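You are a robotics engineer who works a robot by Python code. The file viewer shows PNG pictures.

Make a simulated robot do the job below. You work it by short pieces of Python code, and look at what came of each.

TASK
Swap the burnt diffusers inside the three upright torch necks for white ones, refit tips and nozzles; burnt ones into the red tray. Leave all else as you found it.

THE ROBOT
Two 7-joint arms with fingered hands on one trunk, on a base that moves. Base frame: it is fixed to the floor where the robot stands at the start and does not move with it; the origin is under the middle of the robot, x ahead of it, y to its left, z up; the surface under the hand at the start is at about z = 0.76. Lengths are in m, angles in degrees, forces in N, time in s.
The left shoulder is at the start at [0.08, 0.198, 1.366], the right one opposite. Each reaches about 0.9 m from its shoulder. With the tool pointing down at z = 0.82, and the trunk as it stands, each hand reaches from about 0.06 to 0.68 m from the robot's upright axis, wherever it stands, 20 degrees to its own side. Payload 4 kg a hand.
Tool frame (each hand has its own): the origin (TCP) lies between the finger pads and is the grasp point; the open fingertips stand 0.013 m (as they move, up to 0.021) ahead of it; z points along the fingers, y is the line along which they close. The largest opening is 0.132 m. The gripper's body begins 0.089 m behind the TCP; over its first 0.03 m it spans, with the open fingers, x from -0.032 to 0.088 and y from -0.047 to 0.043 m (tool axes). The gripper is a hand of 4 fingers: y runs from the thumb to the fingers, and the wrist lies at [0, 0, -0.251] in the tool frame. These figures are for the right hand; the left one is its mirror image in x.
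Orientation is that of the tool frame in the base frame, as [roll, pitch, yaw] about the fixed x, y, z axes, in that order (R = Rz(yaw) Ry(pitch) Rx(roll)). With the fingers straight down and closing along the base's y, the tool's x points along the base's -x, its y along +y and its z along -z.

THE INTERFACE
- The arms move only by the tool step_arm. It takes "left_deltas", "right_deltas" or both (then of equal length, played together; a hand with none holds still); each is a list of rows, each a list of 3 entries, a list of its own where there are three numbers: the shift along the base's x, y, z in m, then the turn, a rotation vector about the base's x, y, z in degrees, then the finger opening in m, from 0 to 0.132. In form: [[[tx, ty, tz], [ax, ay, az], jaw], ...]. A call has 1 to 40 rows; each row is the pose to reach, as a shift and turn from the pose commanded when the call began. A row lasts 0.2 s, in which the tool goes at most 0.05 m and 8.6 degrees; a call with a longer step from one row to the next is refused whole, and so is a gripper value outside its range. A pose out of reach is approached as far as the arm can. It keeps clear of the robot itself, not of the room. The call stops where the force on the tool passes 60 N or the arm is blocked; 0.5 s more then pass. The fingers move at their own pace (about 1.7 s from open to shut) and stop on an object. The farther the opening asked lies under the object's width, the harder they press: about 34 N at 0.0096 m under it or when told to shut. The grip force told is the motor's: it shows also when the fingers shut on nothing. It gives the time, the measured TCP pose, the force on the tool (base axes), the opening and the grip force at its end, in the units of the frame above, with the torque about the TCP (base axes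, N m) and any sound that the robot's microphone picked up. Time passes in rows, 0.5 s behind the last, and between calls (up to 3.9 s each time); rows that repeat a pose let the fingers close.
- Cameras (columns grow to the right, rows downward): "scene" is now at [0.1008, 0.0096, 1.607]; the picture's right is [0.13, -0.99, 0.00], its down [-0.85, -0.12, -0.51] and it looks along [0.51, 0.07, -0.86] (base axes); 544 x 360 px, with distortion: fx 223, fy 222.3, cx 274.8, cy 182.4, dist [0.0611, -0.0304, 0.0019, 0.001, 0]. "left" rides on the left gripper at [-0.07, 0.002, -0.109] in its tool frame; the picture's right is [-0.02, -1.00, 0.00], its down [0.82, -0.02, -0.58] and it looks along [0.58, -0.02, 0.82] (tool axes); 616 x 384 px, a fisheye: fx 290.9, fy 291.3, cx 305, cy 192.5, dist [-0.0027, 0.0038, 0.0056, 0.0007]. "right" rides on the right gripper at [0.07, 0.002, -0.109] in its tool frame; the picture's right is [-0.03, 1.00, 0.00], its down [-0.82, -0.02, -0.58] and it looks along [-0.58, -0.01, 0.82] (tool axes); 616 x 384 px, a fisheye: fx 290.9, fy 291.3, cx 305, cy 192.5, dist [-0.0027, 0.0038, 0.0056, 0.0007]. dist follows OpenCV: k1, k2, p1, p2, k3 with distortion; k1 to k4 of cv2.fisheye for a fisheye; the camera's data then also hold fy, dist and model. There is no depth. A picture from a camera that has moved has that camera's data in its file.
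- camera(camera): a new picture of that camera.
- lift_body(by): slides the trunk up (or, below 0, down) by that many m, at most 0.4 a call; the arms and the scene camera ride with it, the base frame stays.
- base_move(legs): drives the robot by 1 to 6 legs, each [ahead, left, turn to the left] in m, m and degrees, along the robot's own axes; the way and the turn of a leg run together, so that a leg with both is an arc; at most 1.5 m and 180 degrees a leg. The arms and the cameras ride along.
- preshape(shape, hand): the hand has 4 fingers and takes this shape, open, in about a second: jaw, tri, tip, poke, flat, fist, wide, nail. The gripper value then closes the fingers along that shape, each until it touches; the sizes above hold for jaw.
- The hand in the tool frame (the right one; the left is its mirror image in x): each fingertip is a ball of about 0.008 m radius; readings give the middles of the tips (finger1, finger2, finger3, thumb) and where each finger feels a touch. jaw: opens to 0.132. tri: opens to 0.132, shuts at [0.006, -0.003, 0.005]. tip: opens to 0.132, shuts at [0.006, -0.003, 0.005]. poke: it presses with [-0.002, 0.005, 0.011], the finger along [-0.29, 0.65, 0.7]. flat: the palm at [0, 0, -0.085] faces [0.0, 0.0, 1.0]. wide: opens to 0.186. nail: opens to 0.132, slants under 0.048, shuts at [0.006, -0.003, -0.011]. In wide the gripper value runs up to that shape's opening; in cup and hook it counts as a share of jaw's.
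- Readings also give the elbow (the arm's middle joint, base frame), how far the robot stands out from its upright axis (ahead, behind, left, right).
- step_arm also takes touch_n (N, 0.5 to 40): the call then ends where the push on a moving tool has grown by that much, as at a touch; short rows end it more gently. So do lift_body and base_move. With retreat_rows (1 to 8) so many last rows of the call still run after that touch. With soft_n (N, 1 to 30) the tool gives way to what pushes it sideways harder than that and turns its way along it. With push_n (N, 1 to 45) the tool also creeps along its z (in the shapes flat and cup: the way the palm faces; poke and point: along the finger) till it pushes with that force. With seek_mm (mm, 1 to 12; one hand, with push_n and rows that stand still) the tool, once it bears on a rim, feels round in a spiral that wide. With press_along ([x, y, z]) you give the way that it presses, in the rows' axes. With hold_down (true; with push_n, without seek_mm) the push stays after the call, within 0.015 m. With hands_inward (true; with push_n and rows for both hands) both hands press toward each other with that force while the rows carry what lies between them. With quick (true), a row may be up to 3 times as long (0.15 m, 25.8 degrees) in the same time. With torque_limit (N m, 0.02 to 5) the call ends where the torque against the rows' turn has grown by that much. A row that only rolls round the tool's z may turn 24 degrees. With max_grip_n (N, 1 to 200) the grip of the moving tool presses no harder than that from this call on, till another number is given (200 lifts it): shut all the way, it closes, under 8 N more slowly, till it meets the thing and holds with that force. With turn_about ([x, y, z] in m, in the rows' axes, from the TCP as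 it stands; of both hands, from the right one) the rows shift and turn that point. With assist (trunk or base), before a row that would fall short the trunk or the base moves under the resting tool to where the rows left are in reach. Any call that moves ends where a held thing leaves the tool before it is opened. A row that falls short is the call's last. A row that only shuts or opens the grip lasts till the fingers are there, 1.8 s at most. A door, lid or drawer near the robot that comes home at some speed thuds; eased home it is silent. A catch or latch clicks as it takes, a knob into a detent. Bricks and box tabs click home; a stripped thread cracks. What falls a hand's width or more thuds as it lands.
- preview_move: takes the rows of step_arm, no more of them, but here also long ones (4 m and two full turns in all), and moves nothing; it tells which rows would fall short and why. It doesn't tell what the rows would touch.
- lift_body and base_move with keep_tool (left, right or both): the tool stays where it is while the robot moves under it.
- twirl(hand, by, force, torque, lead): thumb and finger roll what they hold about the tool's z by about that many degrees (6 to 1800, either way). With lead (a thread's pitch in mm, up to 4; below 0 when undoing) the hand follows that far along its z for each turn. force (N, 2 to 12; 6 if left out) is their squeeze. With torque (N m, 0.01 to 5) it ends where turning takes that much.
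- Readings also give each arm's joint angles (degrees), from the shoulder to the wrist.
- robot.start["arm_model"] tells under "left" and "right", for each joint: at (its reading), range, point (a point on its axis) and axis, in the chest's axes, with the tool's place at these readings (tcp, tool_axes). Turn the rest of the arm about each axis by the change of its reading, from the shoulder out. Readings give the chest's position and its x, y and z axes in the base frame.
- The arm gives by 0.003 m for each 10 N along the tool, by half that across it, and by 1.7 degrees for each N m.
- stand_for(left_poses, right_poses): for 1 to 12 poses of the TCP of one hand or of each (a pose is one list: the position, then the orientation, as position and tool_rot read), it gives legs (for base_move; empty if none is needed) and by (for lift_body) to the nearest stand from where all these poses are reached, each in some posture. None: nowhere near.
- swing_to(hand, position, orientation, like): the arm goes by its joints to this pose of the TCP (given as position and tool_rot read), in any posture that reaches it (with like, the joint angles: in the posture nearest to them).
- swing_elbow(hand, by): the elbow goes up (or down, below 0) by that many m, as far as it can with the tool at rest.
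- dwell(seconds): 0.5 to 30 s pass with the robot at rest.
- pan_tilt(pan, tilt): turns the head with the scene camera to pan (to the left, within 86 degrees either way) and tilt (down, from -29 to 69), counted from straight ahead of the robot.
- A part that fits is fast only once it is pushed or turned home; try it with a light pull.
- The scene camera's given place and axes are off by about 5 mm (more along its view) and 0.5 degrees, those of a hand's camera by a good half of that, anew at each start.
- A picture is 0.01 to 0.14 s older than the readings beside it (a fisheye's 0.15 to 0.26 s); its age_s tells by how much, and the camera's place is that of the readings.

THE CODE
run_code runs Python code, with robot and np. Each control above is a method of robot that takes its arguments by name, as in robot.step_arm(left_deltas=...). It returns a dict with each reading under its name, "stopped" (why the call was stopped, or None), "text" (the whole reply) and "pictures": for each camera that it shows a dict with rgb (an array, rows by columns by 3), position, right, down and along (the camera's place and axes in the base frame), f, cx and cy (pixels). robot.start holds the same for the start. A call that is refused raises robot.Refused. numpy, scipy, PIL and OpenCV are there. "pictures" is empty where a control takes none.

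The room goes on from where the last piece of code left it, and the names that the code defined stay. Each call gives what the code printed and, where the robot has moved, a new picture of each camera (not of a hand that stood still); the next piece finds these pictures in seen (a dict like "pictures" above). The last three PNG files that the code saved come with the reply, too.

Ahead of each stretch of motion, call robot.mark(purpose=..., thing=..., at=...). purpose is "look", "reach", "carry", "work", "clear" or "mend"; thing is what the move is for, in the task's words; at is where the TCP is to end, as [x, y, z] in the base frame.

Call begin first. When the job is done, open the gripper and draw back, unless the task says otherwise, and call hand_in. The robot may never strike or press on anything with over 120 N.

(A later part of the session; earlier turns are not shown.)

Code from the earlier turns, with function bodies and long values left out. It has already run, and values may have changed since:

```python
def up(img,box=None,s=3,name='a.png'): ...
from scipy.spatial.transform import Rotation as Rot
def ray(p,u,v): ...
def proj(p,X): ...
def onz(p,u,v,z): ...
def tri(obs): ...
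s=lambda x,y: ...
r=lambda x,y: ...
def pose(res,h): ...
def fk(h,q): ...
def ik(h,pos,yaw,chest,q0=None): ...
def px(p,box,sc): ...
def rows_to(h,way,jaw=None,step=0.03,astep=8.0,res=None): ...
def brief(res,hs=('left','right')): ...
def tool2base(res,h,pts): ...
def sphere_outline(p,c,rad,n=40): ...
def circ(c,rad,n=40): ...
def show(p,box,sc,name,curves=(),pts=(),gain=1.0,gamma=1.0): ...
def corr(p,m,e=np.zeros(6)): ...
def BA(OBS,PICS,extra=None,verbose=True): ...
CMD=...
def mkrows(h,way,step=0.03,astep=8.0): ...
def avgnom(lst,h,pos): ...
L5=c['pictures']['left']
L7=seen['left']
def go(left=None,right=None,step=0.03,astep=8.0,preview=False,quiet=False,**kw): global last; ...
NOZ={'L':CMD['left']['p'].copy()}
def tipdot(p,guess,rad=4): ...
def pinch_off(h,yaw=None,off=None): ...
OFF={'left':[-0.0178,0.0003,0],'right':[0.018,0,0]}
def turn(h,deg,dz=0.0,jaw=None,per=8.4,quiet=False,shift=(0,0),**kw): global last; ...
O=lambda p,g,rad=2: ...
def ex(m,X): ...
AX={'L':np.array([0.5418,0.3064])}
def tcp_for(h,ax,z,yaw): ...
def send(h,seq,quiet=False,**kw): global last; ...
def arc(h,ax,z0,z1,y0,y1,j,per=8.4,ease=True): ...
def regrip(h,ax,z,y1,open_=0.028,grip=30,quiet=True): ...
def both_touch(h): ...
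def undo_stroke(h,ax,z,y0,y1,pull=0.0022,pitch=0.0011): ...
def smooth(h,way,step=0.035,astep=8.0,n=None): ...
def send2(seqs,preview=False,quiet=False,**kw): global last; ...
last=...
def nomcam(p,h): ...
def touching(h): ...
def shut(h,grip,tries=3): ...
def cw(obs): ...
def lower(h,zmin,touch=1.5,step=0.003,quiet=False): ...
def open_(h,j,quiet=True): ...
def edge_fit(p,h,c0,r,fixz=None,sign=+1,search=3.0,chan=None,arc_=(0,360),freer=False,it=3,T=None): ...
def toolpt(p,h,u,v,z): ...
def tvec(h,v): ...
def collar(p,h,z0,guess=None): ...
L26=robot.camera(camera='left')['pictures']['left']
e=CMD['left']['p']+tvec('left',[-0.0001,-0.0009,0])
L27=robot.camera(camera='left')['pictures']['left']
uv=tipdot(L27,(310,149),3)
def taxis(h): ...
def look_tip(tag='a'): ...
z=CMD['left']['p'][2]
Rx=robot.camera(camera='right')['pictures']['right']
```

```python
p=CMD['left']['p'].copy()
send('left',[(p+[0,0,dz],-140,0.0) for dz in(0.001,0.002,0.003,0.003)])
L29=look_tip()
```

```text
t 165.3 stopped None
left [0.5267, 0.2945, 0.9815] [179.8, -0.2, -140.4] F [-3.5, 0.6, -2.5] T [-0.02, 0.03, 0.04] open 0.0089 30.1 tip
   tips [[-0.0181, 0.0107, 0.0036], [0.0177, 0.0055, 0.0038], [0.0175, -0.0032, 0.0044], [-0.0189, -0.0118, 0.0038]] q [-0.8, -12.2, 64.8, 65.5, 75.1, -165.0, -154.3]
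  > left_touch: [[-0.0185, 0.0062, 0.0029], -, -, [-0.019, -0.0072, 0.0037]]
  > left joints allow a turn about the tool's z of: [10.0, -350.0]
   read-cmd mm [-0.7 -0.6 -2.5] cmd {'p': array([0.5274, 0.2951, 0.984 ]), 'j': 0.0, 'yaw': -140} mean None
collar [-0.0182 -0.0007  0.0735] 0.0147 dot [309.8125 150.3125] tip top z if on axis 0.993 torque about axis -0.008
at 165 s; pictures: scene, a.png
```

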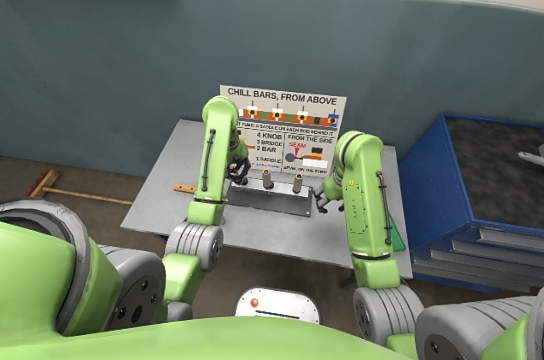

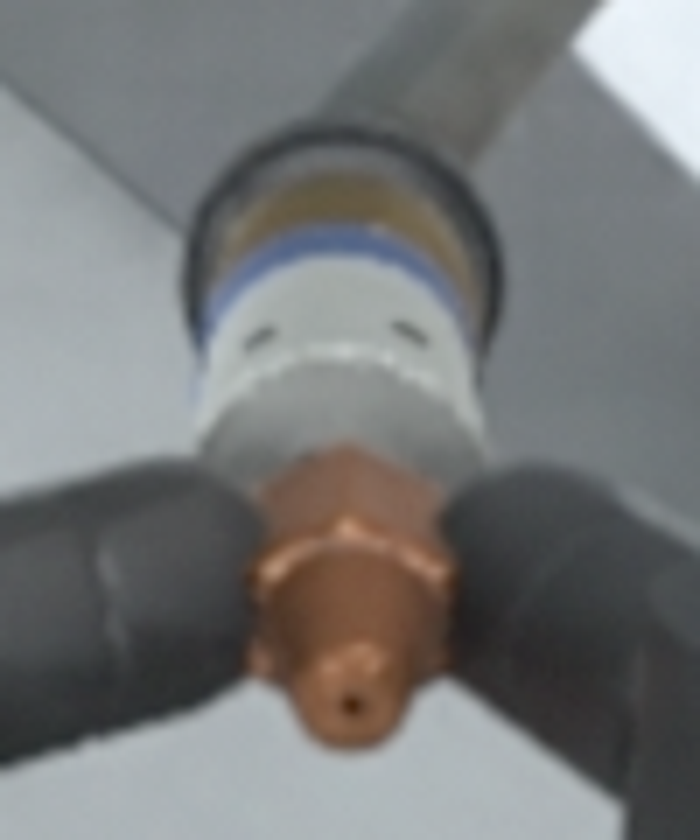

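```python
OFF['left']=[-0.0183,0.0002,0]
def do_stroke(h,ax,z,y0,y1,pitch=0.00105,per=14,quick=True,tq=0.2):
    regrip(h,ax,z,y0)
    if not touching(h): send(h,[(CMD[h]['p'],y0,0.0)]*2,quiet=True)
    assert touching(h),last['text']
    dz=pitch*(y1-y0)/360
    kw=dict(quick=True) if quick else {}
    send(h,arc(h,ax,z,z+dz-0.0003,y0,y1,0.0,per=per),torque_limit=tq,**kw)
    return z+dz
robot.mark(purpose='work',thing='tip of the left torch neck',at=tcp_for('left',AX['L'],0.980,-140).tolist())
CMD['left']['p'][2]=0.9835
z=do_stroke('left',AX['L'],0.9812,160,-140);look_tip('a')
if not last['stopped'] and abs(last['left_ft_force'][2])<5:
    z=do_stroke('left',AX['L'],z,160,-140);look_tip('b')
print(z,last['chest position'])
```

```text
t 176.4 stopped None
left [0.529, 0.2943, 0.9778] [179.8, 0.1, -140.3] F [-2.6, 0.3, -0.2] T [0.03, 0.07, 0.03] open 0.0072 30.1 tip
   tips [[-0.0172, 0.0122, 0.0054], [0.0179, 0.0046, 0.0026], [0.0183, -0.0038, 0.0039], [-0.0181, -0.0109, 0.0046]] q [-1.0, -12.1, 63.3, 66.7, 72.7, -162.4, -156.5]
  > left_touch: [[-0.0191, 0.0069, 0.0052], -, -, [-0.0181, -0.0076, 0.0045]]
  > left joints allow a turn about the tool's z of: [10.0, -350.0]
   read-cmd mm [ 1.1 -0.2 -2.2] cmd {'p': array([0.5279, 0.2945, 0.98  ]), 'j': 0.0, 'yaw': np.float64(-140.0)} mean None
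collar [-0.0187  0.0001  0.0698] 0.0145 dot [307.5625 151.6875] tip top z if on axis 0.9914 torque about axis -0.005
t 188.5 stopped None
left [0.5292, 0.2953, 0.9758] [179.7, 0.1, -140.4] F [1.2, 2.1, 0.1] T [-0.01, -0.01, 0.04] open 0.0089 29.8 tip
   tips [[-0.018, 0.0106, 0.0036], [0.018, 0.0047, 0.0042], [0.0179, -0.0043, 0.0043], [-0.0183, -0.0106, 0.0029]] q [-1.0, -14.4, 69.0, 61.3, 66.7, -156.2, -162.5]
  > left_touch: [[-0.0176, 0.0065, 0.0041], -, -, [-0.0177, -0.0066, 0.0035]]
  > left joints allow a turn about the tool's z of: [10.0, -350.0]
   read-cmd mm [ 1.3  0.8 -3.4] cmd {'p': array([0.5279, 0.2945, 0.9792]), 'j': 0.0, 'yaw': np.float64(-140.0)} mean None
collar [-0.017  -0.0003  0.0678] 0.0144 dot [307.5625 146.5625] tip top z if on axis 0.9817 torque about axis 0.025
0.97945 [0.0434, 0.1024, 1.3605]
at 189 s; pictures: scene, left, a.png, b.png
```

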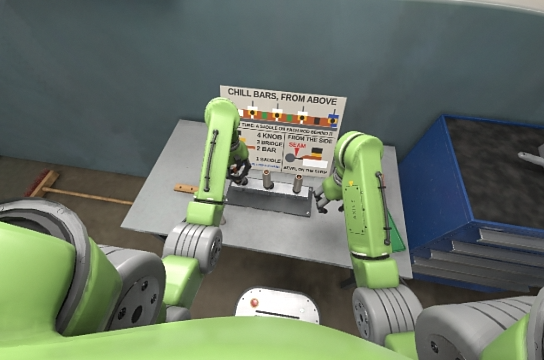

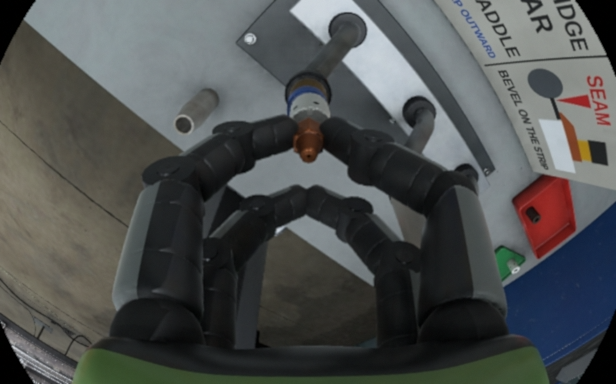

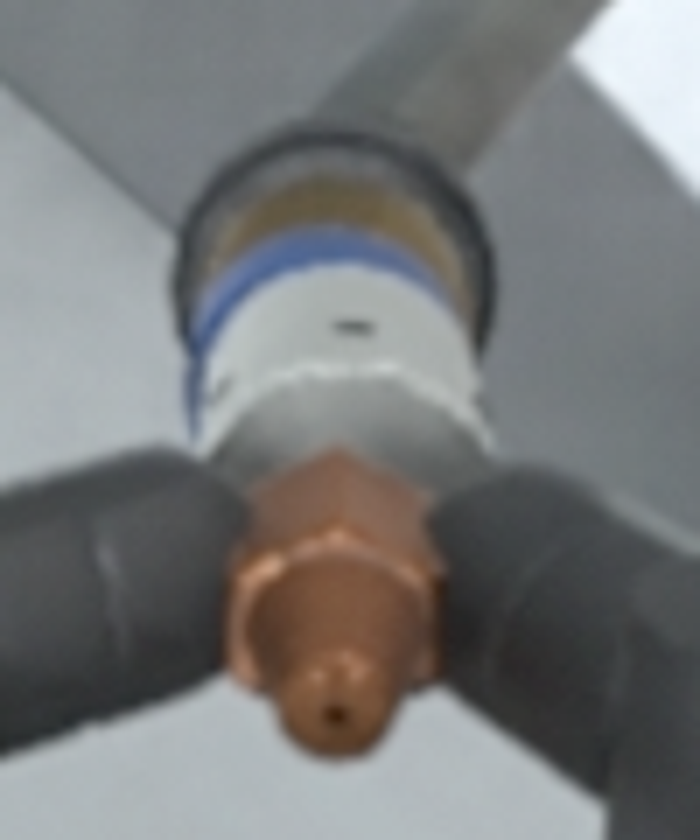

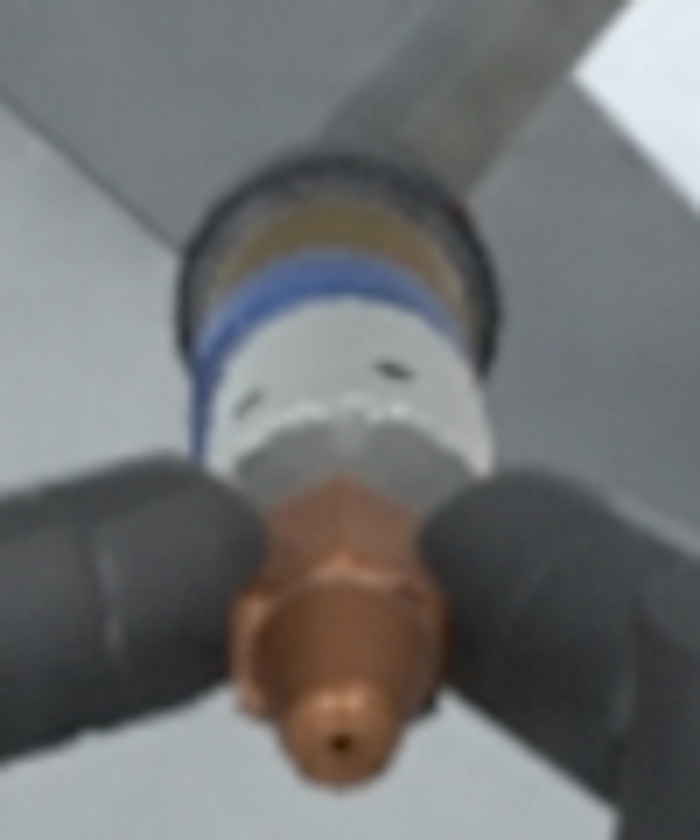

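```python
def look_tip(tag='a',guess=None):
    p=robot.camera(camera='left')['pictures']['left'];z=last['left_position'][2]
    rgb=np.asarray(p['rgb']).astype(float);sub=rgb[135:175,295:322];m=(sub[...,0]-sub[...,2]>35)
    vb=135+np.where(m.sum(1)>=3)[0].max() if m.any() else 156
    uv=tipdot(p,guess or (308,vb-6),3)
    cc,rc,e_=collar(p,'left',z)
    o,d=ray(nomcam(p,'left'),*uv);t=(cc[0]-o[0])/d[0]
    print('collar',cc,round(rc,4),'dot',uv,'tip top z if on axis',round(z-(o[2]+t*d[2]),4),'torque about axis',round(taxis('left'),3))
    show(p,(260,50,360,170),7,tag+'.png',gamma=0.7);return p
look_tip('b')
CMD['left']['p'][2]-=0.0027
z=do_stroke('left',AX['L'],0.9798,160,-140,per=8.4,quick=False,tq=0.15);look_tip('a')
```

```text
collar [-0.017  -0.0003  0.0678] 0.0144 dot [308.3125 155.6875] tip top z if on axis 0.9894 torque about axis 0.025
t 203.3 stopped None
left [0.5286, 0.2944, 0.9792] [180.0, -0.2, -140.4] F [1.1, 3.2, 0.0] T [-0.04, 0.07, 0.07] open 0.0087 30.2 tip
   tips [[-0.0178, 0.012, 0.0038], [0.0182, 0.0039, 0.0036], [0.0178, -0.0048, 0.0048], [-0.0176, -0.011, 0.0034]] q [-0.8, -11.3, 62.3, 67.2, 74.9, -164.6, -154.7]
  > left_touch: [[-0.0187, 0.007, 0.0037], -, -, [-0.0182, -0.0069, 0.0028]]
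  > left joints allow a turn about the tool's z of: [10.0, -350.0]
   read-cmd mm [ 0.7 -0.1  0.6] cmd {'p': array([0.5279, 0.2945, 0.9786]), 'j': 0.0, 'yaw': np.float64(-140.0)} mean None
collar [-0.0178  0.      0.0712] 0.0145 dot [307.4375 150.5625] tip top z if on axis 0.9902 torque about axis 0.039
at 203 s; pictures: scene, b.png, a.png
```

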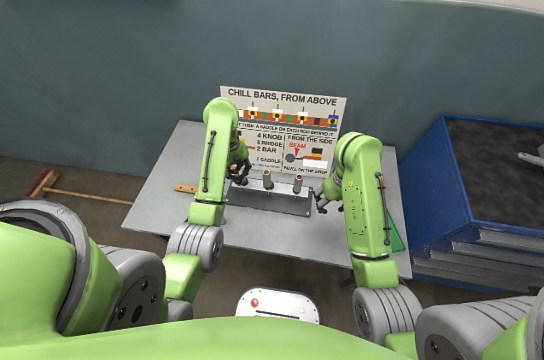

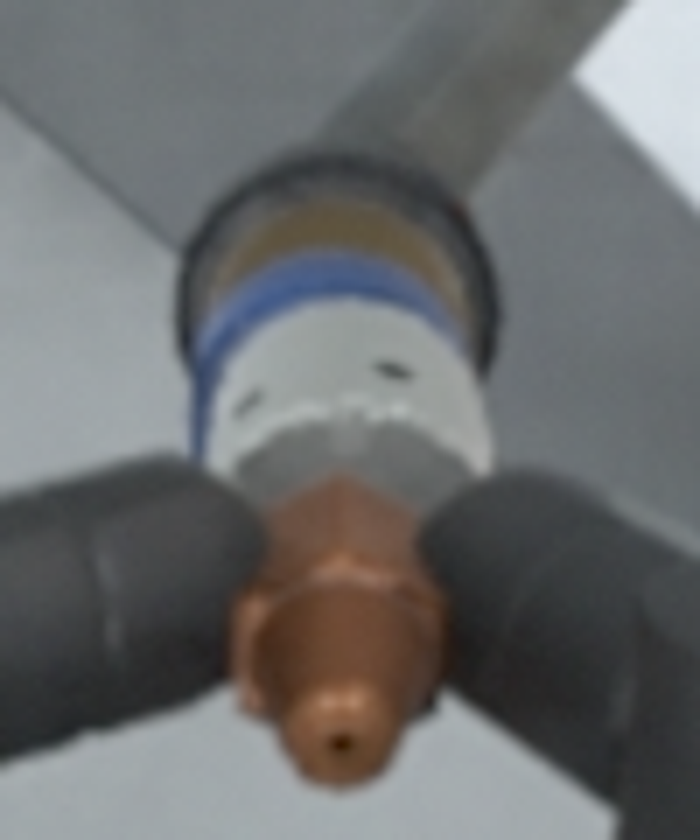

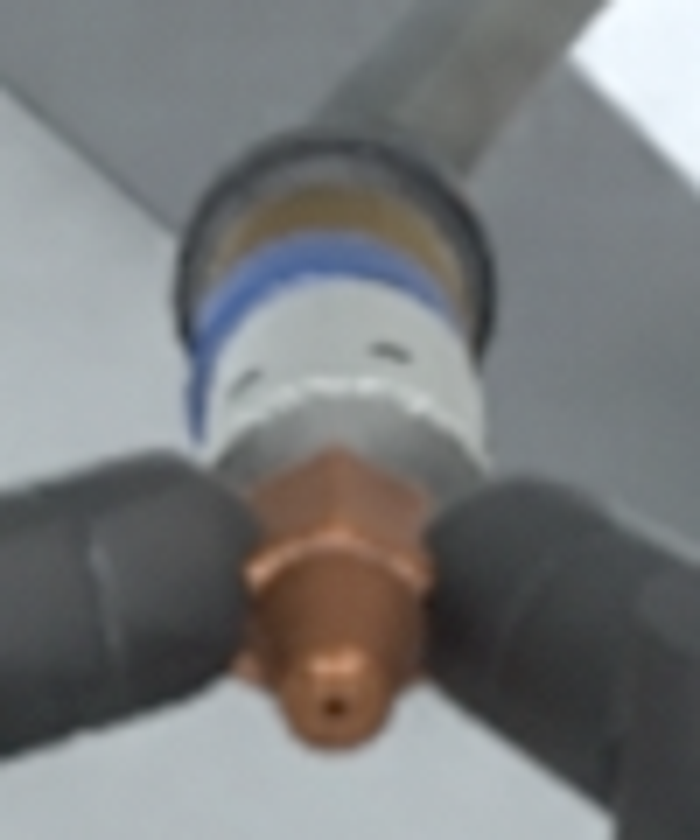

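```python
z=do_stroke('left',AX['L'],0.9786,160,-140,per=8.4,quick=False,tq=0.15);look_tip('a')
Rx=robot.camera(camera='right')['pictures']['right']
b=show(Rx,(510,230,616,340),9,'b.png',gamma=0.7)
```

```text
t 218.4 stopped stopped in row 35 (left hand): the torque grew by the amount asked; the commanded pose is now the measured one
left [0.5346, 0.2907, 0.9791] [179.9, 0.0, -119.1] F [-0.4, 3.6, 0.5] T [-0.04, 0.04, 0.16] open 0.0076 30.0 tip
   tips [[-0.0179, 0.0114, 0.0043], [0.0175, 0.0042, 0.0052], [0.0183, -0.0051, 0.0051], [-0.0195, -0.0115, 0.0038]] q [-1.3, -9.9, 61.7, 66.2, 74.5, -164.3, -133.3]
  > left_touch: [[-0.0171, 0.0067, 0.0038], -, -, [-0.0177, -0.007, 0.0031]]
  > left joints allow a turn about the tool's z of: [30.0, -330.0]
  > stopped in row 35 (left hand): the torque grew by the amount asked; the commanded pose is now the measured one
   read-cmd mm [1.5 0.4 1.6] cmd {'p': array([0.5331, 0.2903, 0.9775]), 'j': 0.0, 'yaw': np.float64(-119.1)} mean None
collar [-0.0169 -0.      0.0711] 0.0145 dot [308.5625 151.5625] tip top z if on axis 0.9892 torque about axis 0.122
at 218 s; pictures: scene, left, a.png, b.png
```

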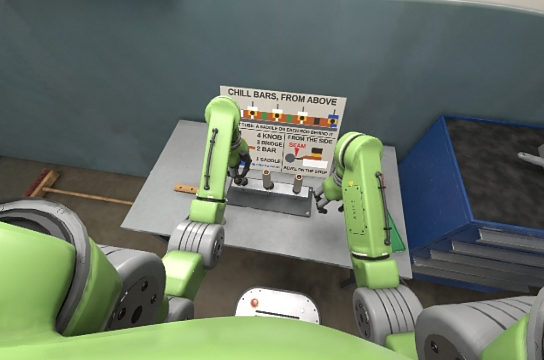

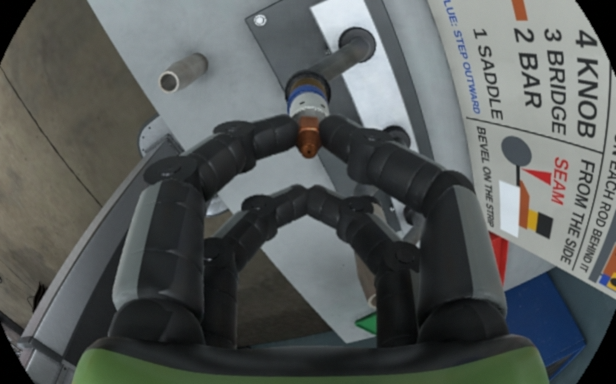

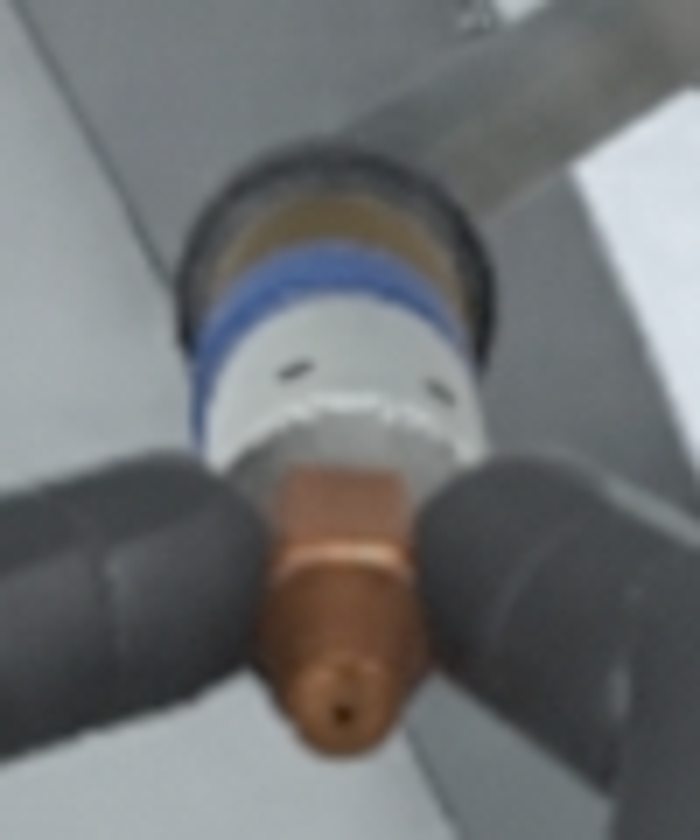

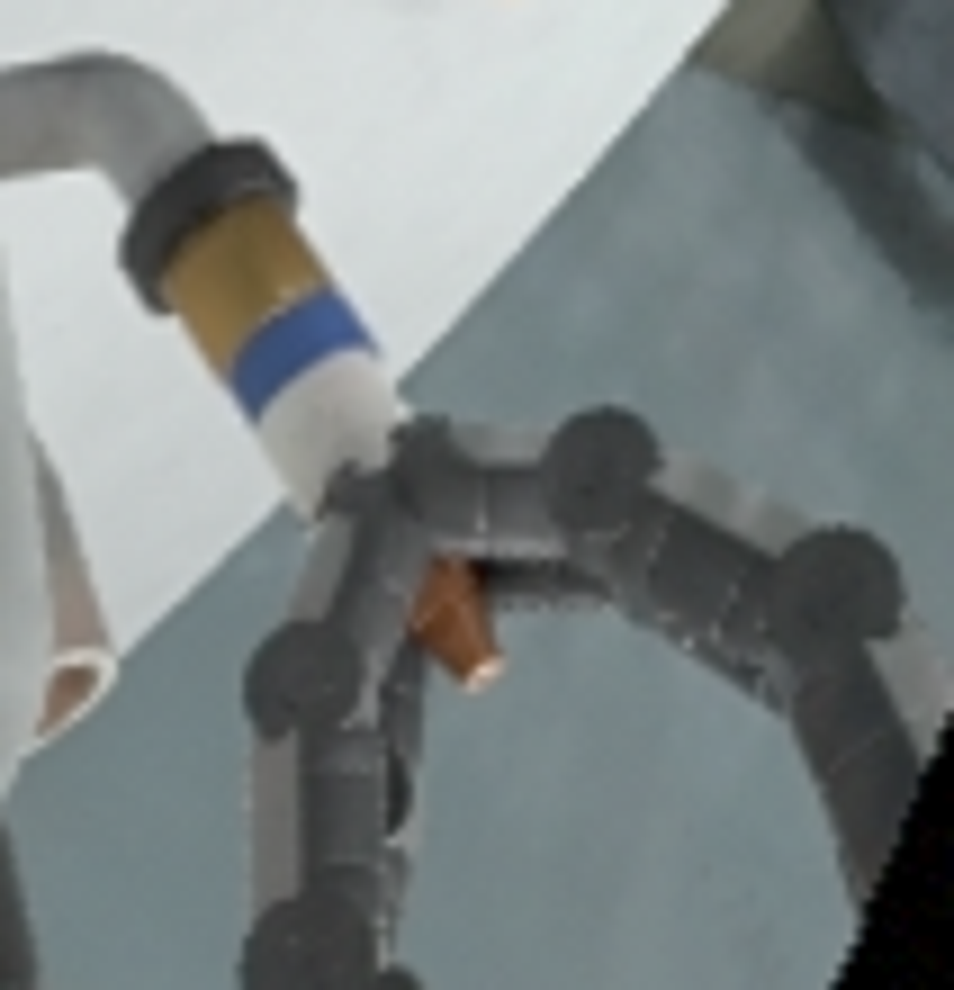

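```python
CMD['left']['p']=np.array([0.5342,0.2906,0.9788]);CMD['left']['yaw']=-118.9
robot.mark(purpose='clear',thing='tip of the left torch neck',at=[0.534,0.291,1.015])
open_('left',0.03)
p=CMD['left']['p'].copy();n=NOZ['L']
sl=smooth('left',[(p+[0,0,0.034],None,None),([0.50,0.32,1.015],-80,0.036),([0.46,0.35,0.96],-35,0.042),([n[0],n[1],0.89],-5,0.046),([n[0],n[1],0.862],0,0.046)],step=0.025)
if last['left_opening']>0.024 and send2({'left':sl},preview=True):
    robot.mark(purpose='reach',thing='nozzle of the left torch neck',at=[n[0],n[1],0.862])
    send2({'left':sl+[sl[-1]]})
    L30=robot.camera(camera='left')['pictures']['left'];TL=nomcam(L30,'left')
    Rx=robot.camera(camera='right')['pictures']['right']
    b=show(Rx,(510,230,616,340),9,'b.png',gamma=0.7)
    zt=0.862-0.8078-0.0295
    c,rr,e_=edge_fit(L30,'left',[-0.0185,0,zt],0.0105,fixz=zt,freer=True,sign=0,search=6);print(c,rr,e_)
    c7,r7_,e_=edge_fit(L7,'left',[-0.0185,0,-0.0295],0.0088,fixz=-0.0295,freer=True,sign=-1,search=4);print('L7 inner',c7,r7_,e_)
    c5,r5_,e_=edge_fit(L5,'left',[-0.0185,0,-0.0295],0.0088,fixz=-0.0295,freer=True,sign=-1,search=4);print('L5 inner',c5,r5_,e_)
    ci,ri,e_=edge_fit(L30,'left',c,0.0088,fixz=zt,freer=True,sign=-1,search=3);print('inner',ci,ri,e_)
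    show(L30,(250,40,370,180),7,'a.png',[proj(TL,circ(c,rr)),proj(TL,circ(ci,ri))],gamma=0.7)
```

```text
20 rows: ['every row is in reach']
t 224.5 stopped None
left [0.4463, 0.367, 0.8614] [179.7, 0.3, -0.7] F [0.4, 0.4, -0.1] T [0.01, 0.01, -0.01] open 0.0441 0.1 tip
   tips [[-0.018, 0.0303, 0.0056], [0.0179, 0.0305, 0.0064], [0.018, -0.0304, 0.0057], [-0.0178, -0.0309, 0.0055]] q [11.6, -37.6, 73.3, 62.0, 41.8, -121.2, -60.7]
  > left joints allow a turn about the tool's z of: [120.0, -50.0]
   read-cmd mm left [-1.7  2.  -0.6]
   chest [0.0434, 0.1029, 1.3573]
[-0.0192  0.0026  0.0247] 0.008801501717150837 0.1178091856563092
L7 inner [-0.0201  0.0004 -0.0295] 0.00886242720731271 0.06188262917999725
L5 inner [-0.0189  0.0002 -0.0295] 0.008692978117923234 0.03658855962827624
inner [-0.019   0.0027  0.0247] 0.008670144228859282 0.03878103893602963
at 225 s; pictures: scene, left, b.png, a.png
```

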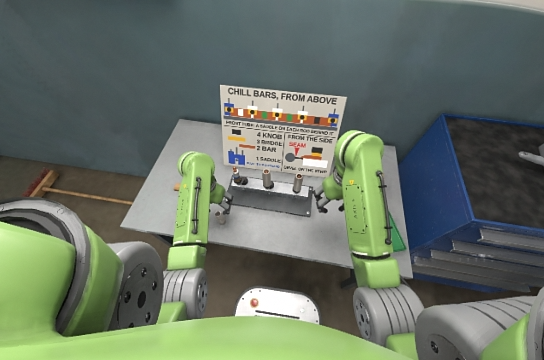

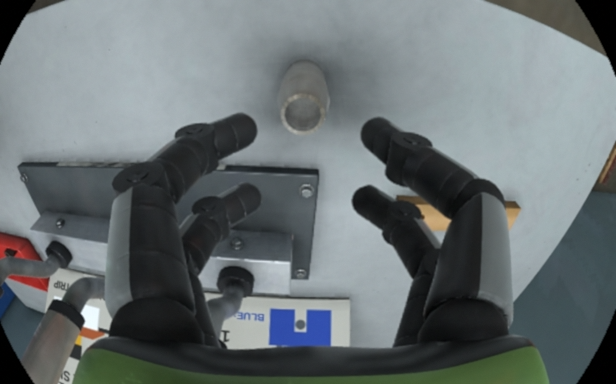

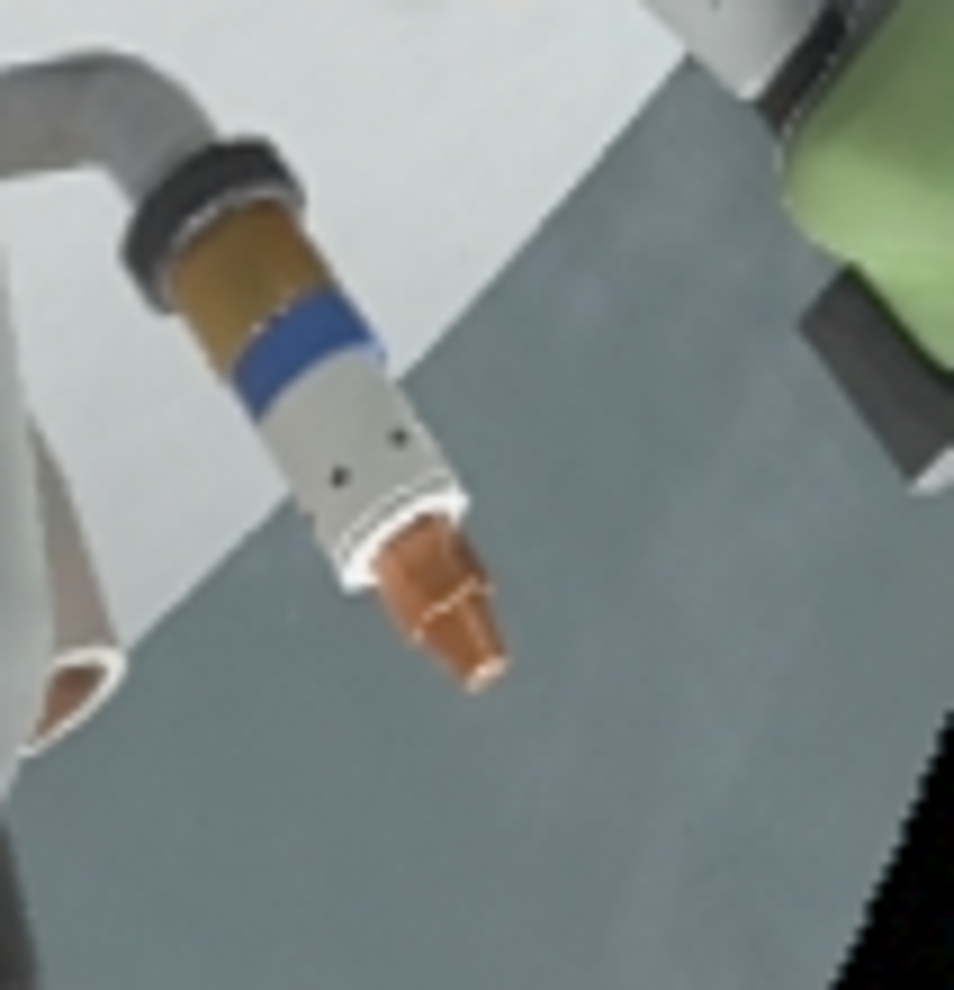

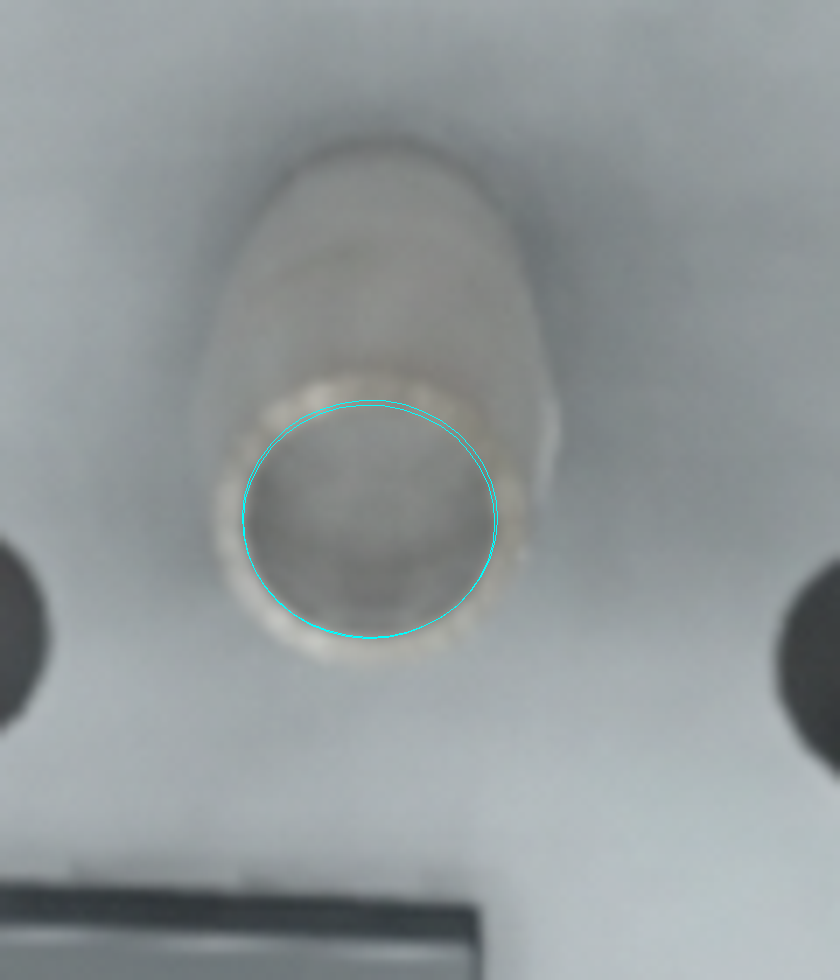

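```python
FIX={'left':None,'right':None}
def rowsof(h,seq):
    c=CMD[h];out=[];Rf=FIX[h]
    for p,y,j in seq:
        d=float(y-c['yaw'])
        if Rf is None or abs(d)>150: rv=[0,0,d]
        else: rv=(Rot.from_euler('z',d,degrees=True)*Rf).as_rotvec(degrees=True).tolist()
        out.append([(np.array(p)-c['p']).tolist(),rv,float(j)])
    return out
def send(h,seq,quiet=False,**kw):
    global last
    import re
    c=CMD[h];rows=rowsof(h,seq)
    last=robot.step_arm(**{h+'_deltas':rows},**kw);FIX[h]=None
    if last['stopped']:
        m_=re.search(r'row (\d+)',last['stopped']);k=int(m_.group(1))-1 if m_ else len(seq)-1
        prev=seq[k-1] if k>0 else (c['p'],c['yaw'],c['j']);cur=seq[k];m=np.array(last[h+'_position'])
        if 'now the measured one' in last['stopped'] or abs(cur[1]-prev[1])>1:
            y=cur[1]+((last[h+'_tool_rot'][2]-cur[1]+180)%360-180);p=m
        else:
            y=cur[1];A_,B_=np.array(prev[0]),np.array(cur[0]);d=B_-A_
            p=A_+d*np.clip((m-A_)@d/max(d@d,1e-12),-3,1)
        c.update(p=p,yaw=y,j=cur[2])
    else: c.update(p=np.array(seq[-1][0],float),yaw=seq[-1][1],j=seq[-1][2])
    if 'push_n' in kw: c['p'][2]=last[h+'_position'][2]-0.0003*kw['push_n']
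    if not quiet:
        brief(last,(h,));print('   read-cmd mm',np.round((np.array(last[h+'_position'])-c['p'])*1000,1),'cmd',c['p'],c['yaw'],'mean',last.get(h+'_mean force'))
    return last
def level(h):
    """take out the small tilt left by a stop, during the next call"""
    Rm=Rot.from_euler('xyz',last[h+'_tool_rot'],degrees=True);Rd=Rot.from_euler('xyz',[180,0,CMD[h]['yaw']],degrees=True)
    FIX[h]=Rd*Rm.inv();return FIX[h].as_rotvec(degrees=True)
print(level('left'))
CMD['left']['p']=np.array([0.4468,0.3670,0.8617])
e=np.array([0.4468-0.0004,0.3670-0.0022,0.808])
robot.mark(purpose='reach',thing='nozzle of the left torch neck',at=e.tolist())
send('left',[(e+[0,0,dz],0,j) for dz,j in[(0.044,0.046),(0.028,0.044),(0.014,0.042),(0.005,0.04),(0.001,0.04),(0,0.04)]])
L31=robot.camera(camera='left')['pictures']['left']
ci,ri,e_=edge_fit(L31,'left',[-0.0185,0,-0.0295],0.0087,fixz=-0.0295,freer=True,sign=-1,search=5);print('inner',ci,ri,e_)
show(L31,(230,60,390,220),6,'a.png',[proj(TL,circ(ci,ri))],gamma=0.7)
```

```text
[ 0.2982 -0.3018  0.6992]
t 226.1 stopped None
left [0.4459, 0.3636, 0.8083] [-179.6, -0.1, 0.3] F [-1.0, 0.0, -0.3] T [-0.01, 0.02, 0.02] open 0.039 0.0 tip
   tips [[-0.0184, 0.0279, 0.0053], [0.0179, 0.0287, 0.0051], [0.0184, -0.028, 0.005], [-0.0181, -0.0278, 0.0062]] q [10.9, -33.9, 64.7, 60.1, 35.5, -110.4, -64.9]
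  > left joints allow a turn about the tool's z of: [110.0, -170.0]
   read-cmd mm [-0.5 -1.2  0.3] cmd [0.4464 0.3648 0.808 ] 0 mean None
inner [-0.0187  0.0001 -0.0295] 0.009756946996998847 0.23070547037573938
at 226 s; pictures: scene, left, a.png
```

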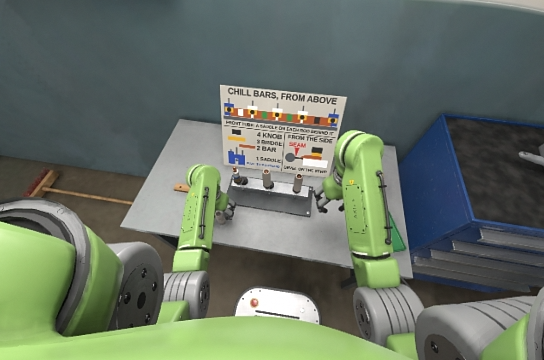

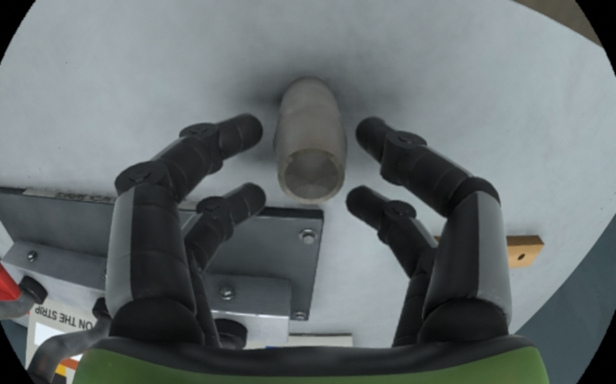

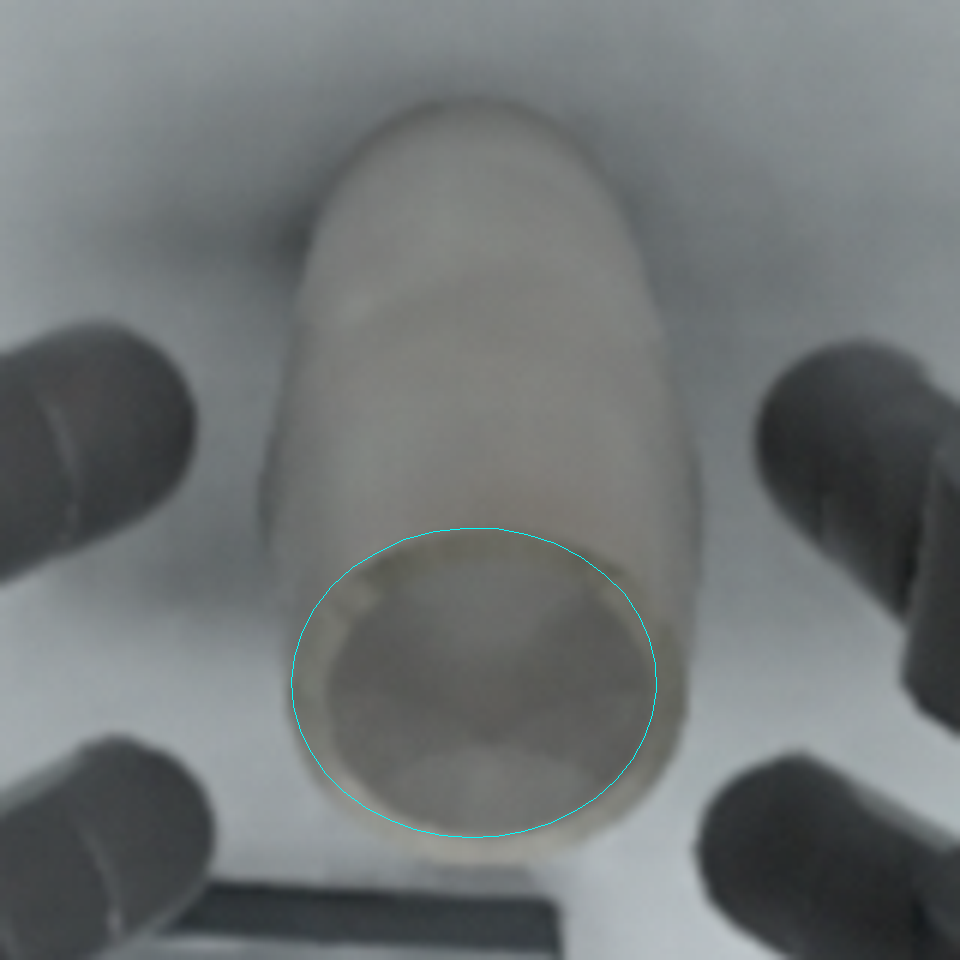

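```python
e=CMD['left']['p']+[0.0006,0.0004,0]
send('left',[(e,0,0.034),(e,0,0.0),(e,0,0.0)],max_grip_n=30,quiet=True)
ok=touching('left') or shut('left',30)
brief(last,('left',))
hov=np.array([AX['L'][0]+0.0183,AX['L'][1],1.052])
sl=smooth('left',[(e+[0,0,0.05],None,None),([0.455,0.355,0.96],None,None),([0.485,0.34,1.035],None,None),([0.53,0.318,1.056],None,None),(hov+[0,0,0.003],None,None),(hov,None,None)],step=0.028)
if ok and send2({'left':sl},preview=True):
    robot.mark(purpose='carry',thing='nozzle of the left torch neck',at=hov.tolist())
    send2({'left':sl+[sl[-1]]*2})
    L32=robot.camera(camera='left')['pictures']['left']
    show(L32,(230,40,390,220),6,'a.png',gamma=0.7)
    Rx=robot.camera(camera='right')['pictures']['right'];R14=Rx
    b=show(Rx,(510,240,616,384),8,'b.png',gamma=0.7)
```

```text
t 227.5 stopped None
left [0.4463, 0.3634, 0.8079] [-179.6, -0.2, 0.3] F [0.2, -0.8, -0.7] T [0.0, -0.02, 0.02] open 0.0245 13.8 tip
   tips [[-0.0177, 0.0186, 0.003], [0.0179, 0.0054, -0.0003], [0.0186, -0.0052, -0.0006], [-0.0178, -0.0188, 0.0041]] q [10.9, -33.7, 64.5, 60.0, 35.4, -110.2, -65.0]
  > left_touch: [[-0.0187, 0.0149, 0.003], -, -, [-0.0169, -0.0141, 0.0043]]
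  > left joints allow a turn about the tool's z of: [110.0, -180.0]
15 rows: ['every row is in reach']
t 231.0 stopped None
left [0.5622, 0.3036, 1.0532] [-179.6, -0.2, 0.3] F [0.4, -1.3, -2.2] T [-0.04, -0.04, 0.02] open 0.0225 30.0 tip
   tips [[-0.0178, 0.019, 0.004], [0.0179, 0.0054, -0.0003], [0.0186, -0.0052, -0.0006], [-0.0187, -0.0176, 0.0044]] q [0.2, -7.2, 84.7, 39.9, 70.6, -160.4, -19.1]
  > left_touch: [[-0.019, 0.0152, 0.0042], -, -, [-0.018, -0.0145, 0.0037]]
  > left joints allow a turn about the tool's z of: [150.0, -200.0]
   read-cmd mm left [ 2.1 -2.8  1.2]
   chest [0.0433, 0.1034, 1.3639]
at 231 s; pictures: scene, left, a.png, b.png
```

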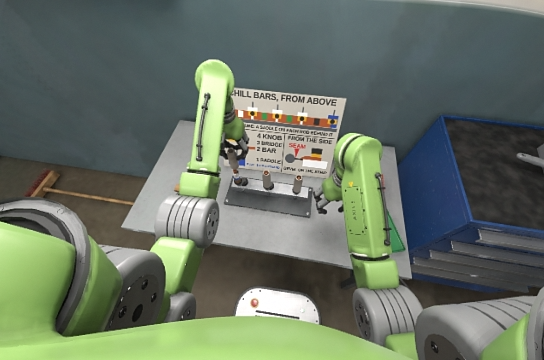

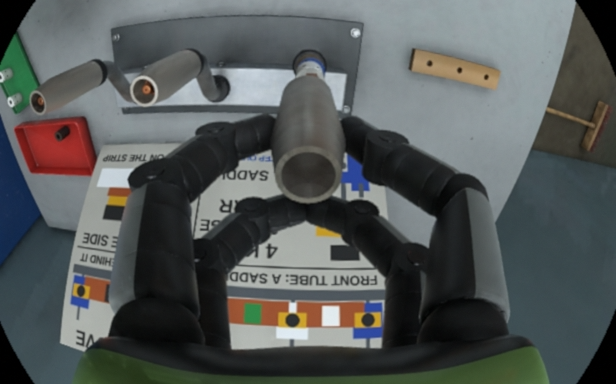

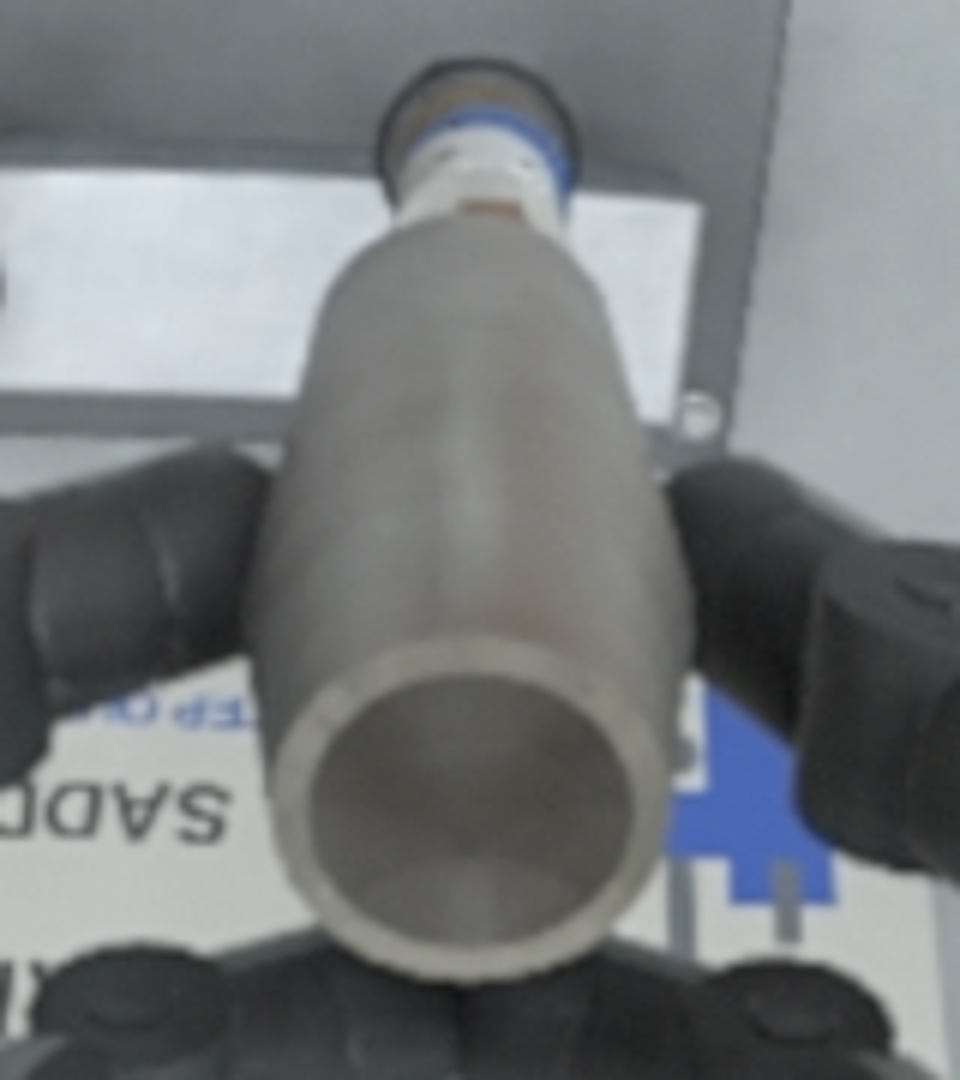

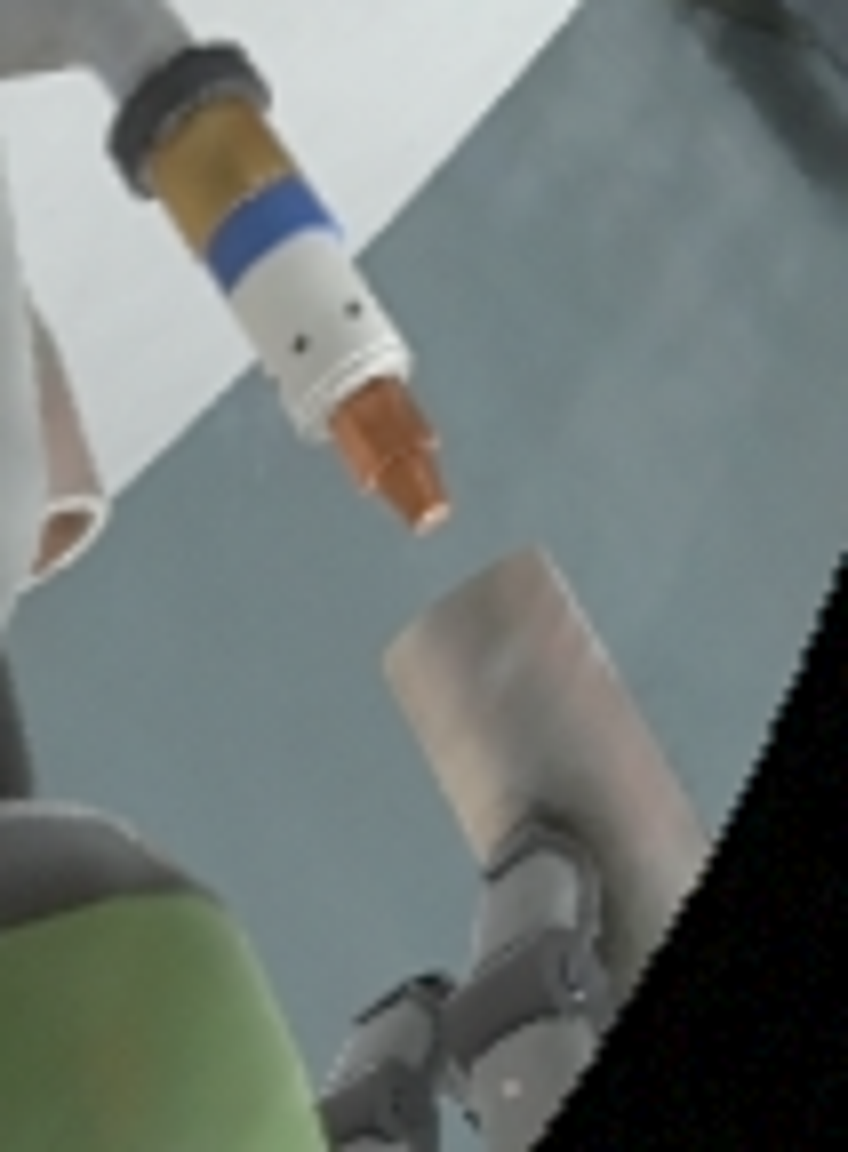

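```python
def nozfit(p,ztop=-0.0295):
    ci,ri,e1=edge_fit(p,'left',toolpt(p,'left',308.5,174,ztop),0.0087,fixz=ztop,freer=True,sign=-1,search=4)
    cb,rb,e2=edge_fit(p,'left',[ci[0],ci[1],ztop+0.08],0.0137,fixz=ztop+0.08,sign=0,arc_=(115,245),search=4)
    return ci,ri,cb,e1,e2
TL=nomcam(L32,'left')
ci,ri,cb,e1,e2=nozfit(L32);print('mouth',ci,ri,'bottom',cb,e1,e2)
cc,rc,e_=collar(L32,'left',1.0532,[-0.02,-0.002]);print('collar',cc,rc,e_)
print('L5',nozfit(L5),collar(L5,'left',0.961))
show(L32,(260,40,360,210),7,'a.png',[proj(TL,circ(ci,ri)),proj(TL,circ(cb,0.0137)),proj(TL,circ(cc,rc))],gamma=0.7)
print(L32['position'],L32['along'],L32['right'])
```

```text
mouth [-0.0183  0.0003 -0.0295] 0.008735466493707808 bottom [-0.0196  0.0003  0.0505] 0.03228664863219946 0.17818567524624357
collar [-0.0205 -0.002   0.1452] 0.014737507982668685 0.10664680193806678
L5 (array([-0.0189,  0.0002, -0.0295]), np.float64(0.008693324270731138), array([-0.0193,  0.0009,  0.0505]), 0.036702707501552495, 0.08346250494328844) (array([-0.0191,  0.0008,  0.053 ]), np.float64(0.015005892431937083), 0.12971659164210825)
[0.4938 0.3018 1.159 ] [ 0.5795  0.0229 -0.8146] [-0.0328  0.9994  0.0048]
at 231 s; pictures: a.png
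```

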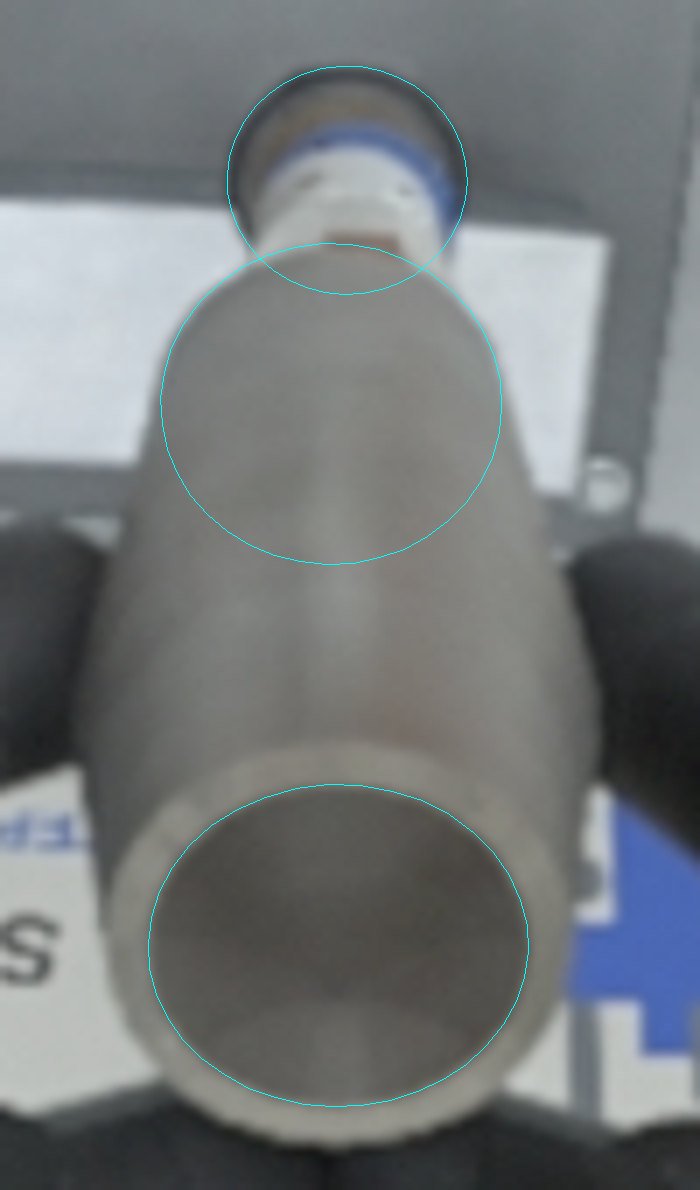

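```python
print(level('left'))
FIX['left']=Rot.from_rotvec(FIX['left'].as_rotvec()*0.85)
CMD['left']['p']=np.array([0.5620,0.3036,1.0528])
e=np.array([0.5611,0.3068,0])
robot.mark(purpose='work',thing='nozzle of the left torch neck',at=[e[0],e[1],0.96])
zs=[1.049,1.043,1.036,1.028,1.022]+list(np.arange(1.017,0.955,-0.005))
send('left',[(np.array([e[0],e[1],z]),0,0.0) for z in zs],touch_n=4)
L33=robot.camera(camera='left')['pictures']['left']
show(L33,(230,40,390,220),6,'a.png',gamma=0.7)
Rx=robot.camera(camera='right')['pictures']['right']
b=show(Rx,(510,230,616,350),8,'b.png',gamma=0.7)
```

```text
[-0.4005  0.199  -0.3007]
t 235.2 stopped stopped in row 17 (left hand): the force on the tool changed by as much as was asked; the commanded pose now lies on the row's line, as far along as the tool got
left [0.5588, 0.3067, 0.9707] [179.8, -0.1, 0.4] F [-0.6, -1.0, -4.8] T [0.02, -0.09, 0.03] open 0.0227 29.7 tip
   tips [[-0.0178, 0.019, 0.004], [0.0179, 0.0054, -0.0003], [0.0186, -0.0052, -0.0006], [-0.0184, -0.0184, 0.0041]] q [1.1, -7.7, 66.1, 54.1, 59.2, -146.5, -31.6]
  > left_touch: [[-0.0195, 0.0155, 0.0043], -, -, [-0.0182, -0.014, 0.004]]
  > left joints allow a turn about the tool's z of: [150.0, -220.0]
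  > stopped in row 17 (left hand): the force on the tool changed by as much as was asked; the commanded pose now lies on the row's line, as far along as the tool got
   read-cmd mm [-2.3 -0.1  0. ] cmd [0.5611 0.3068 0.9707] 0 mean None
at 235 s; pictures: scene, left, a.png, b.png
```

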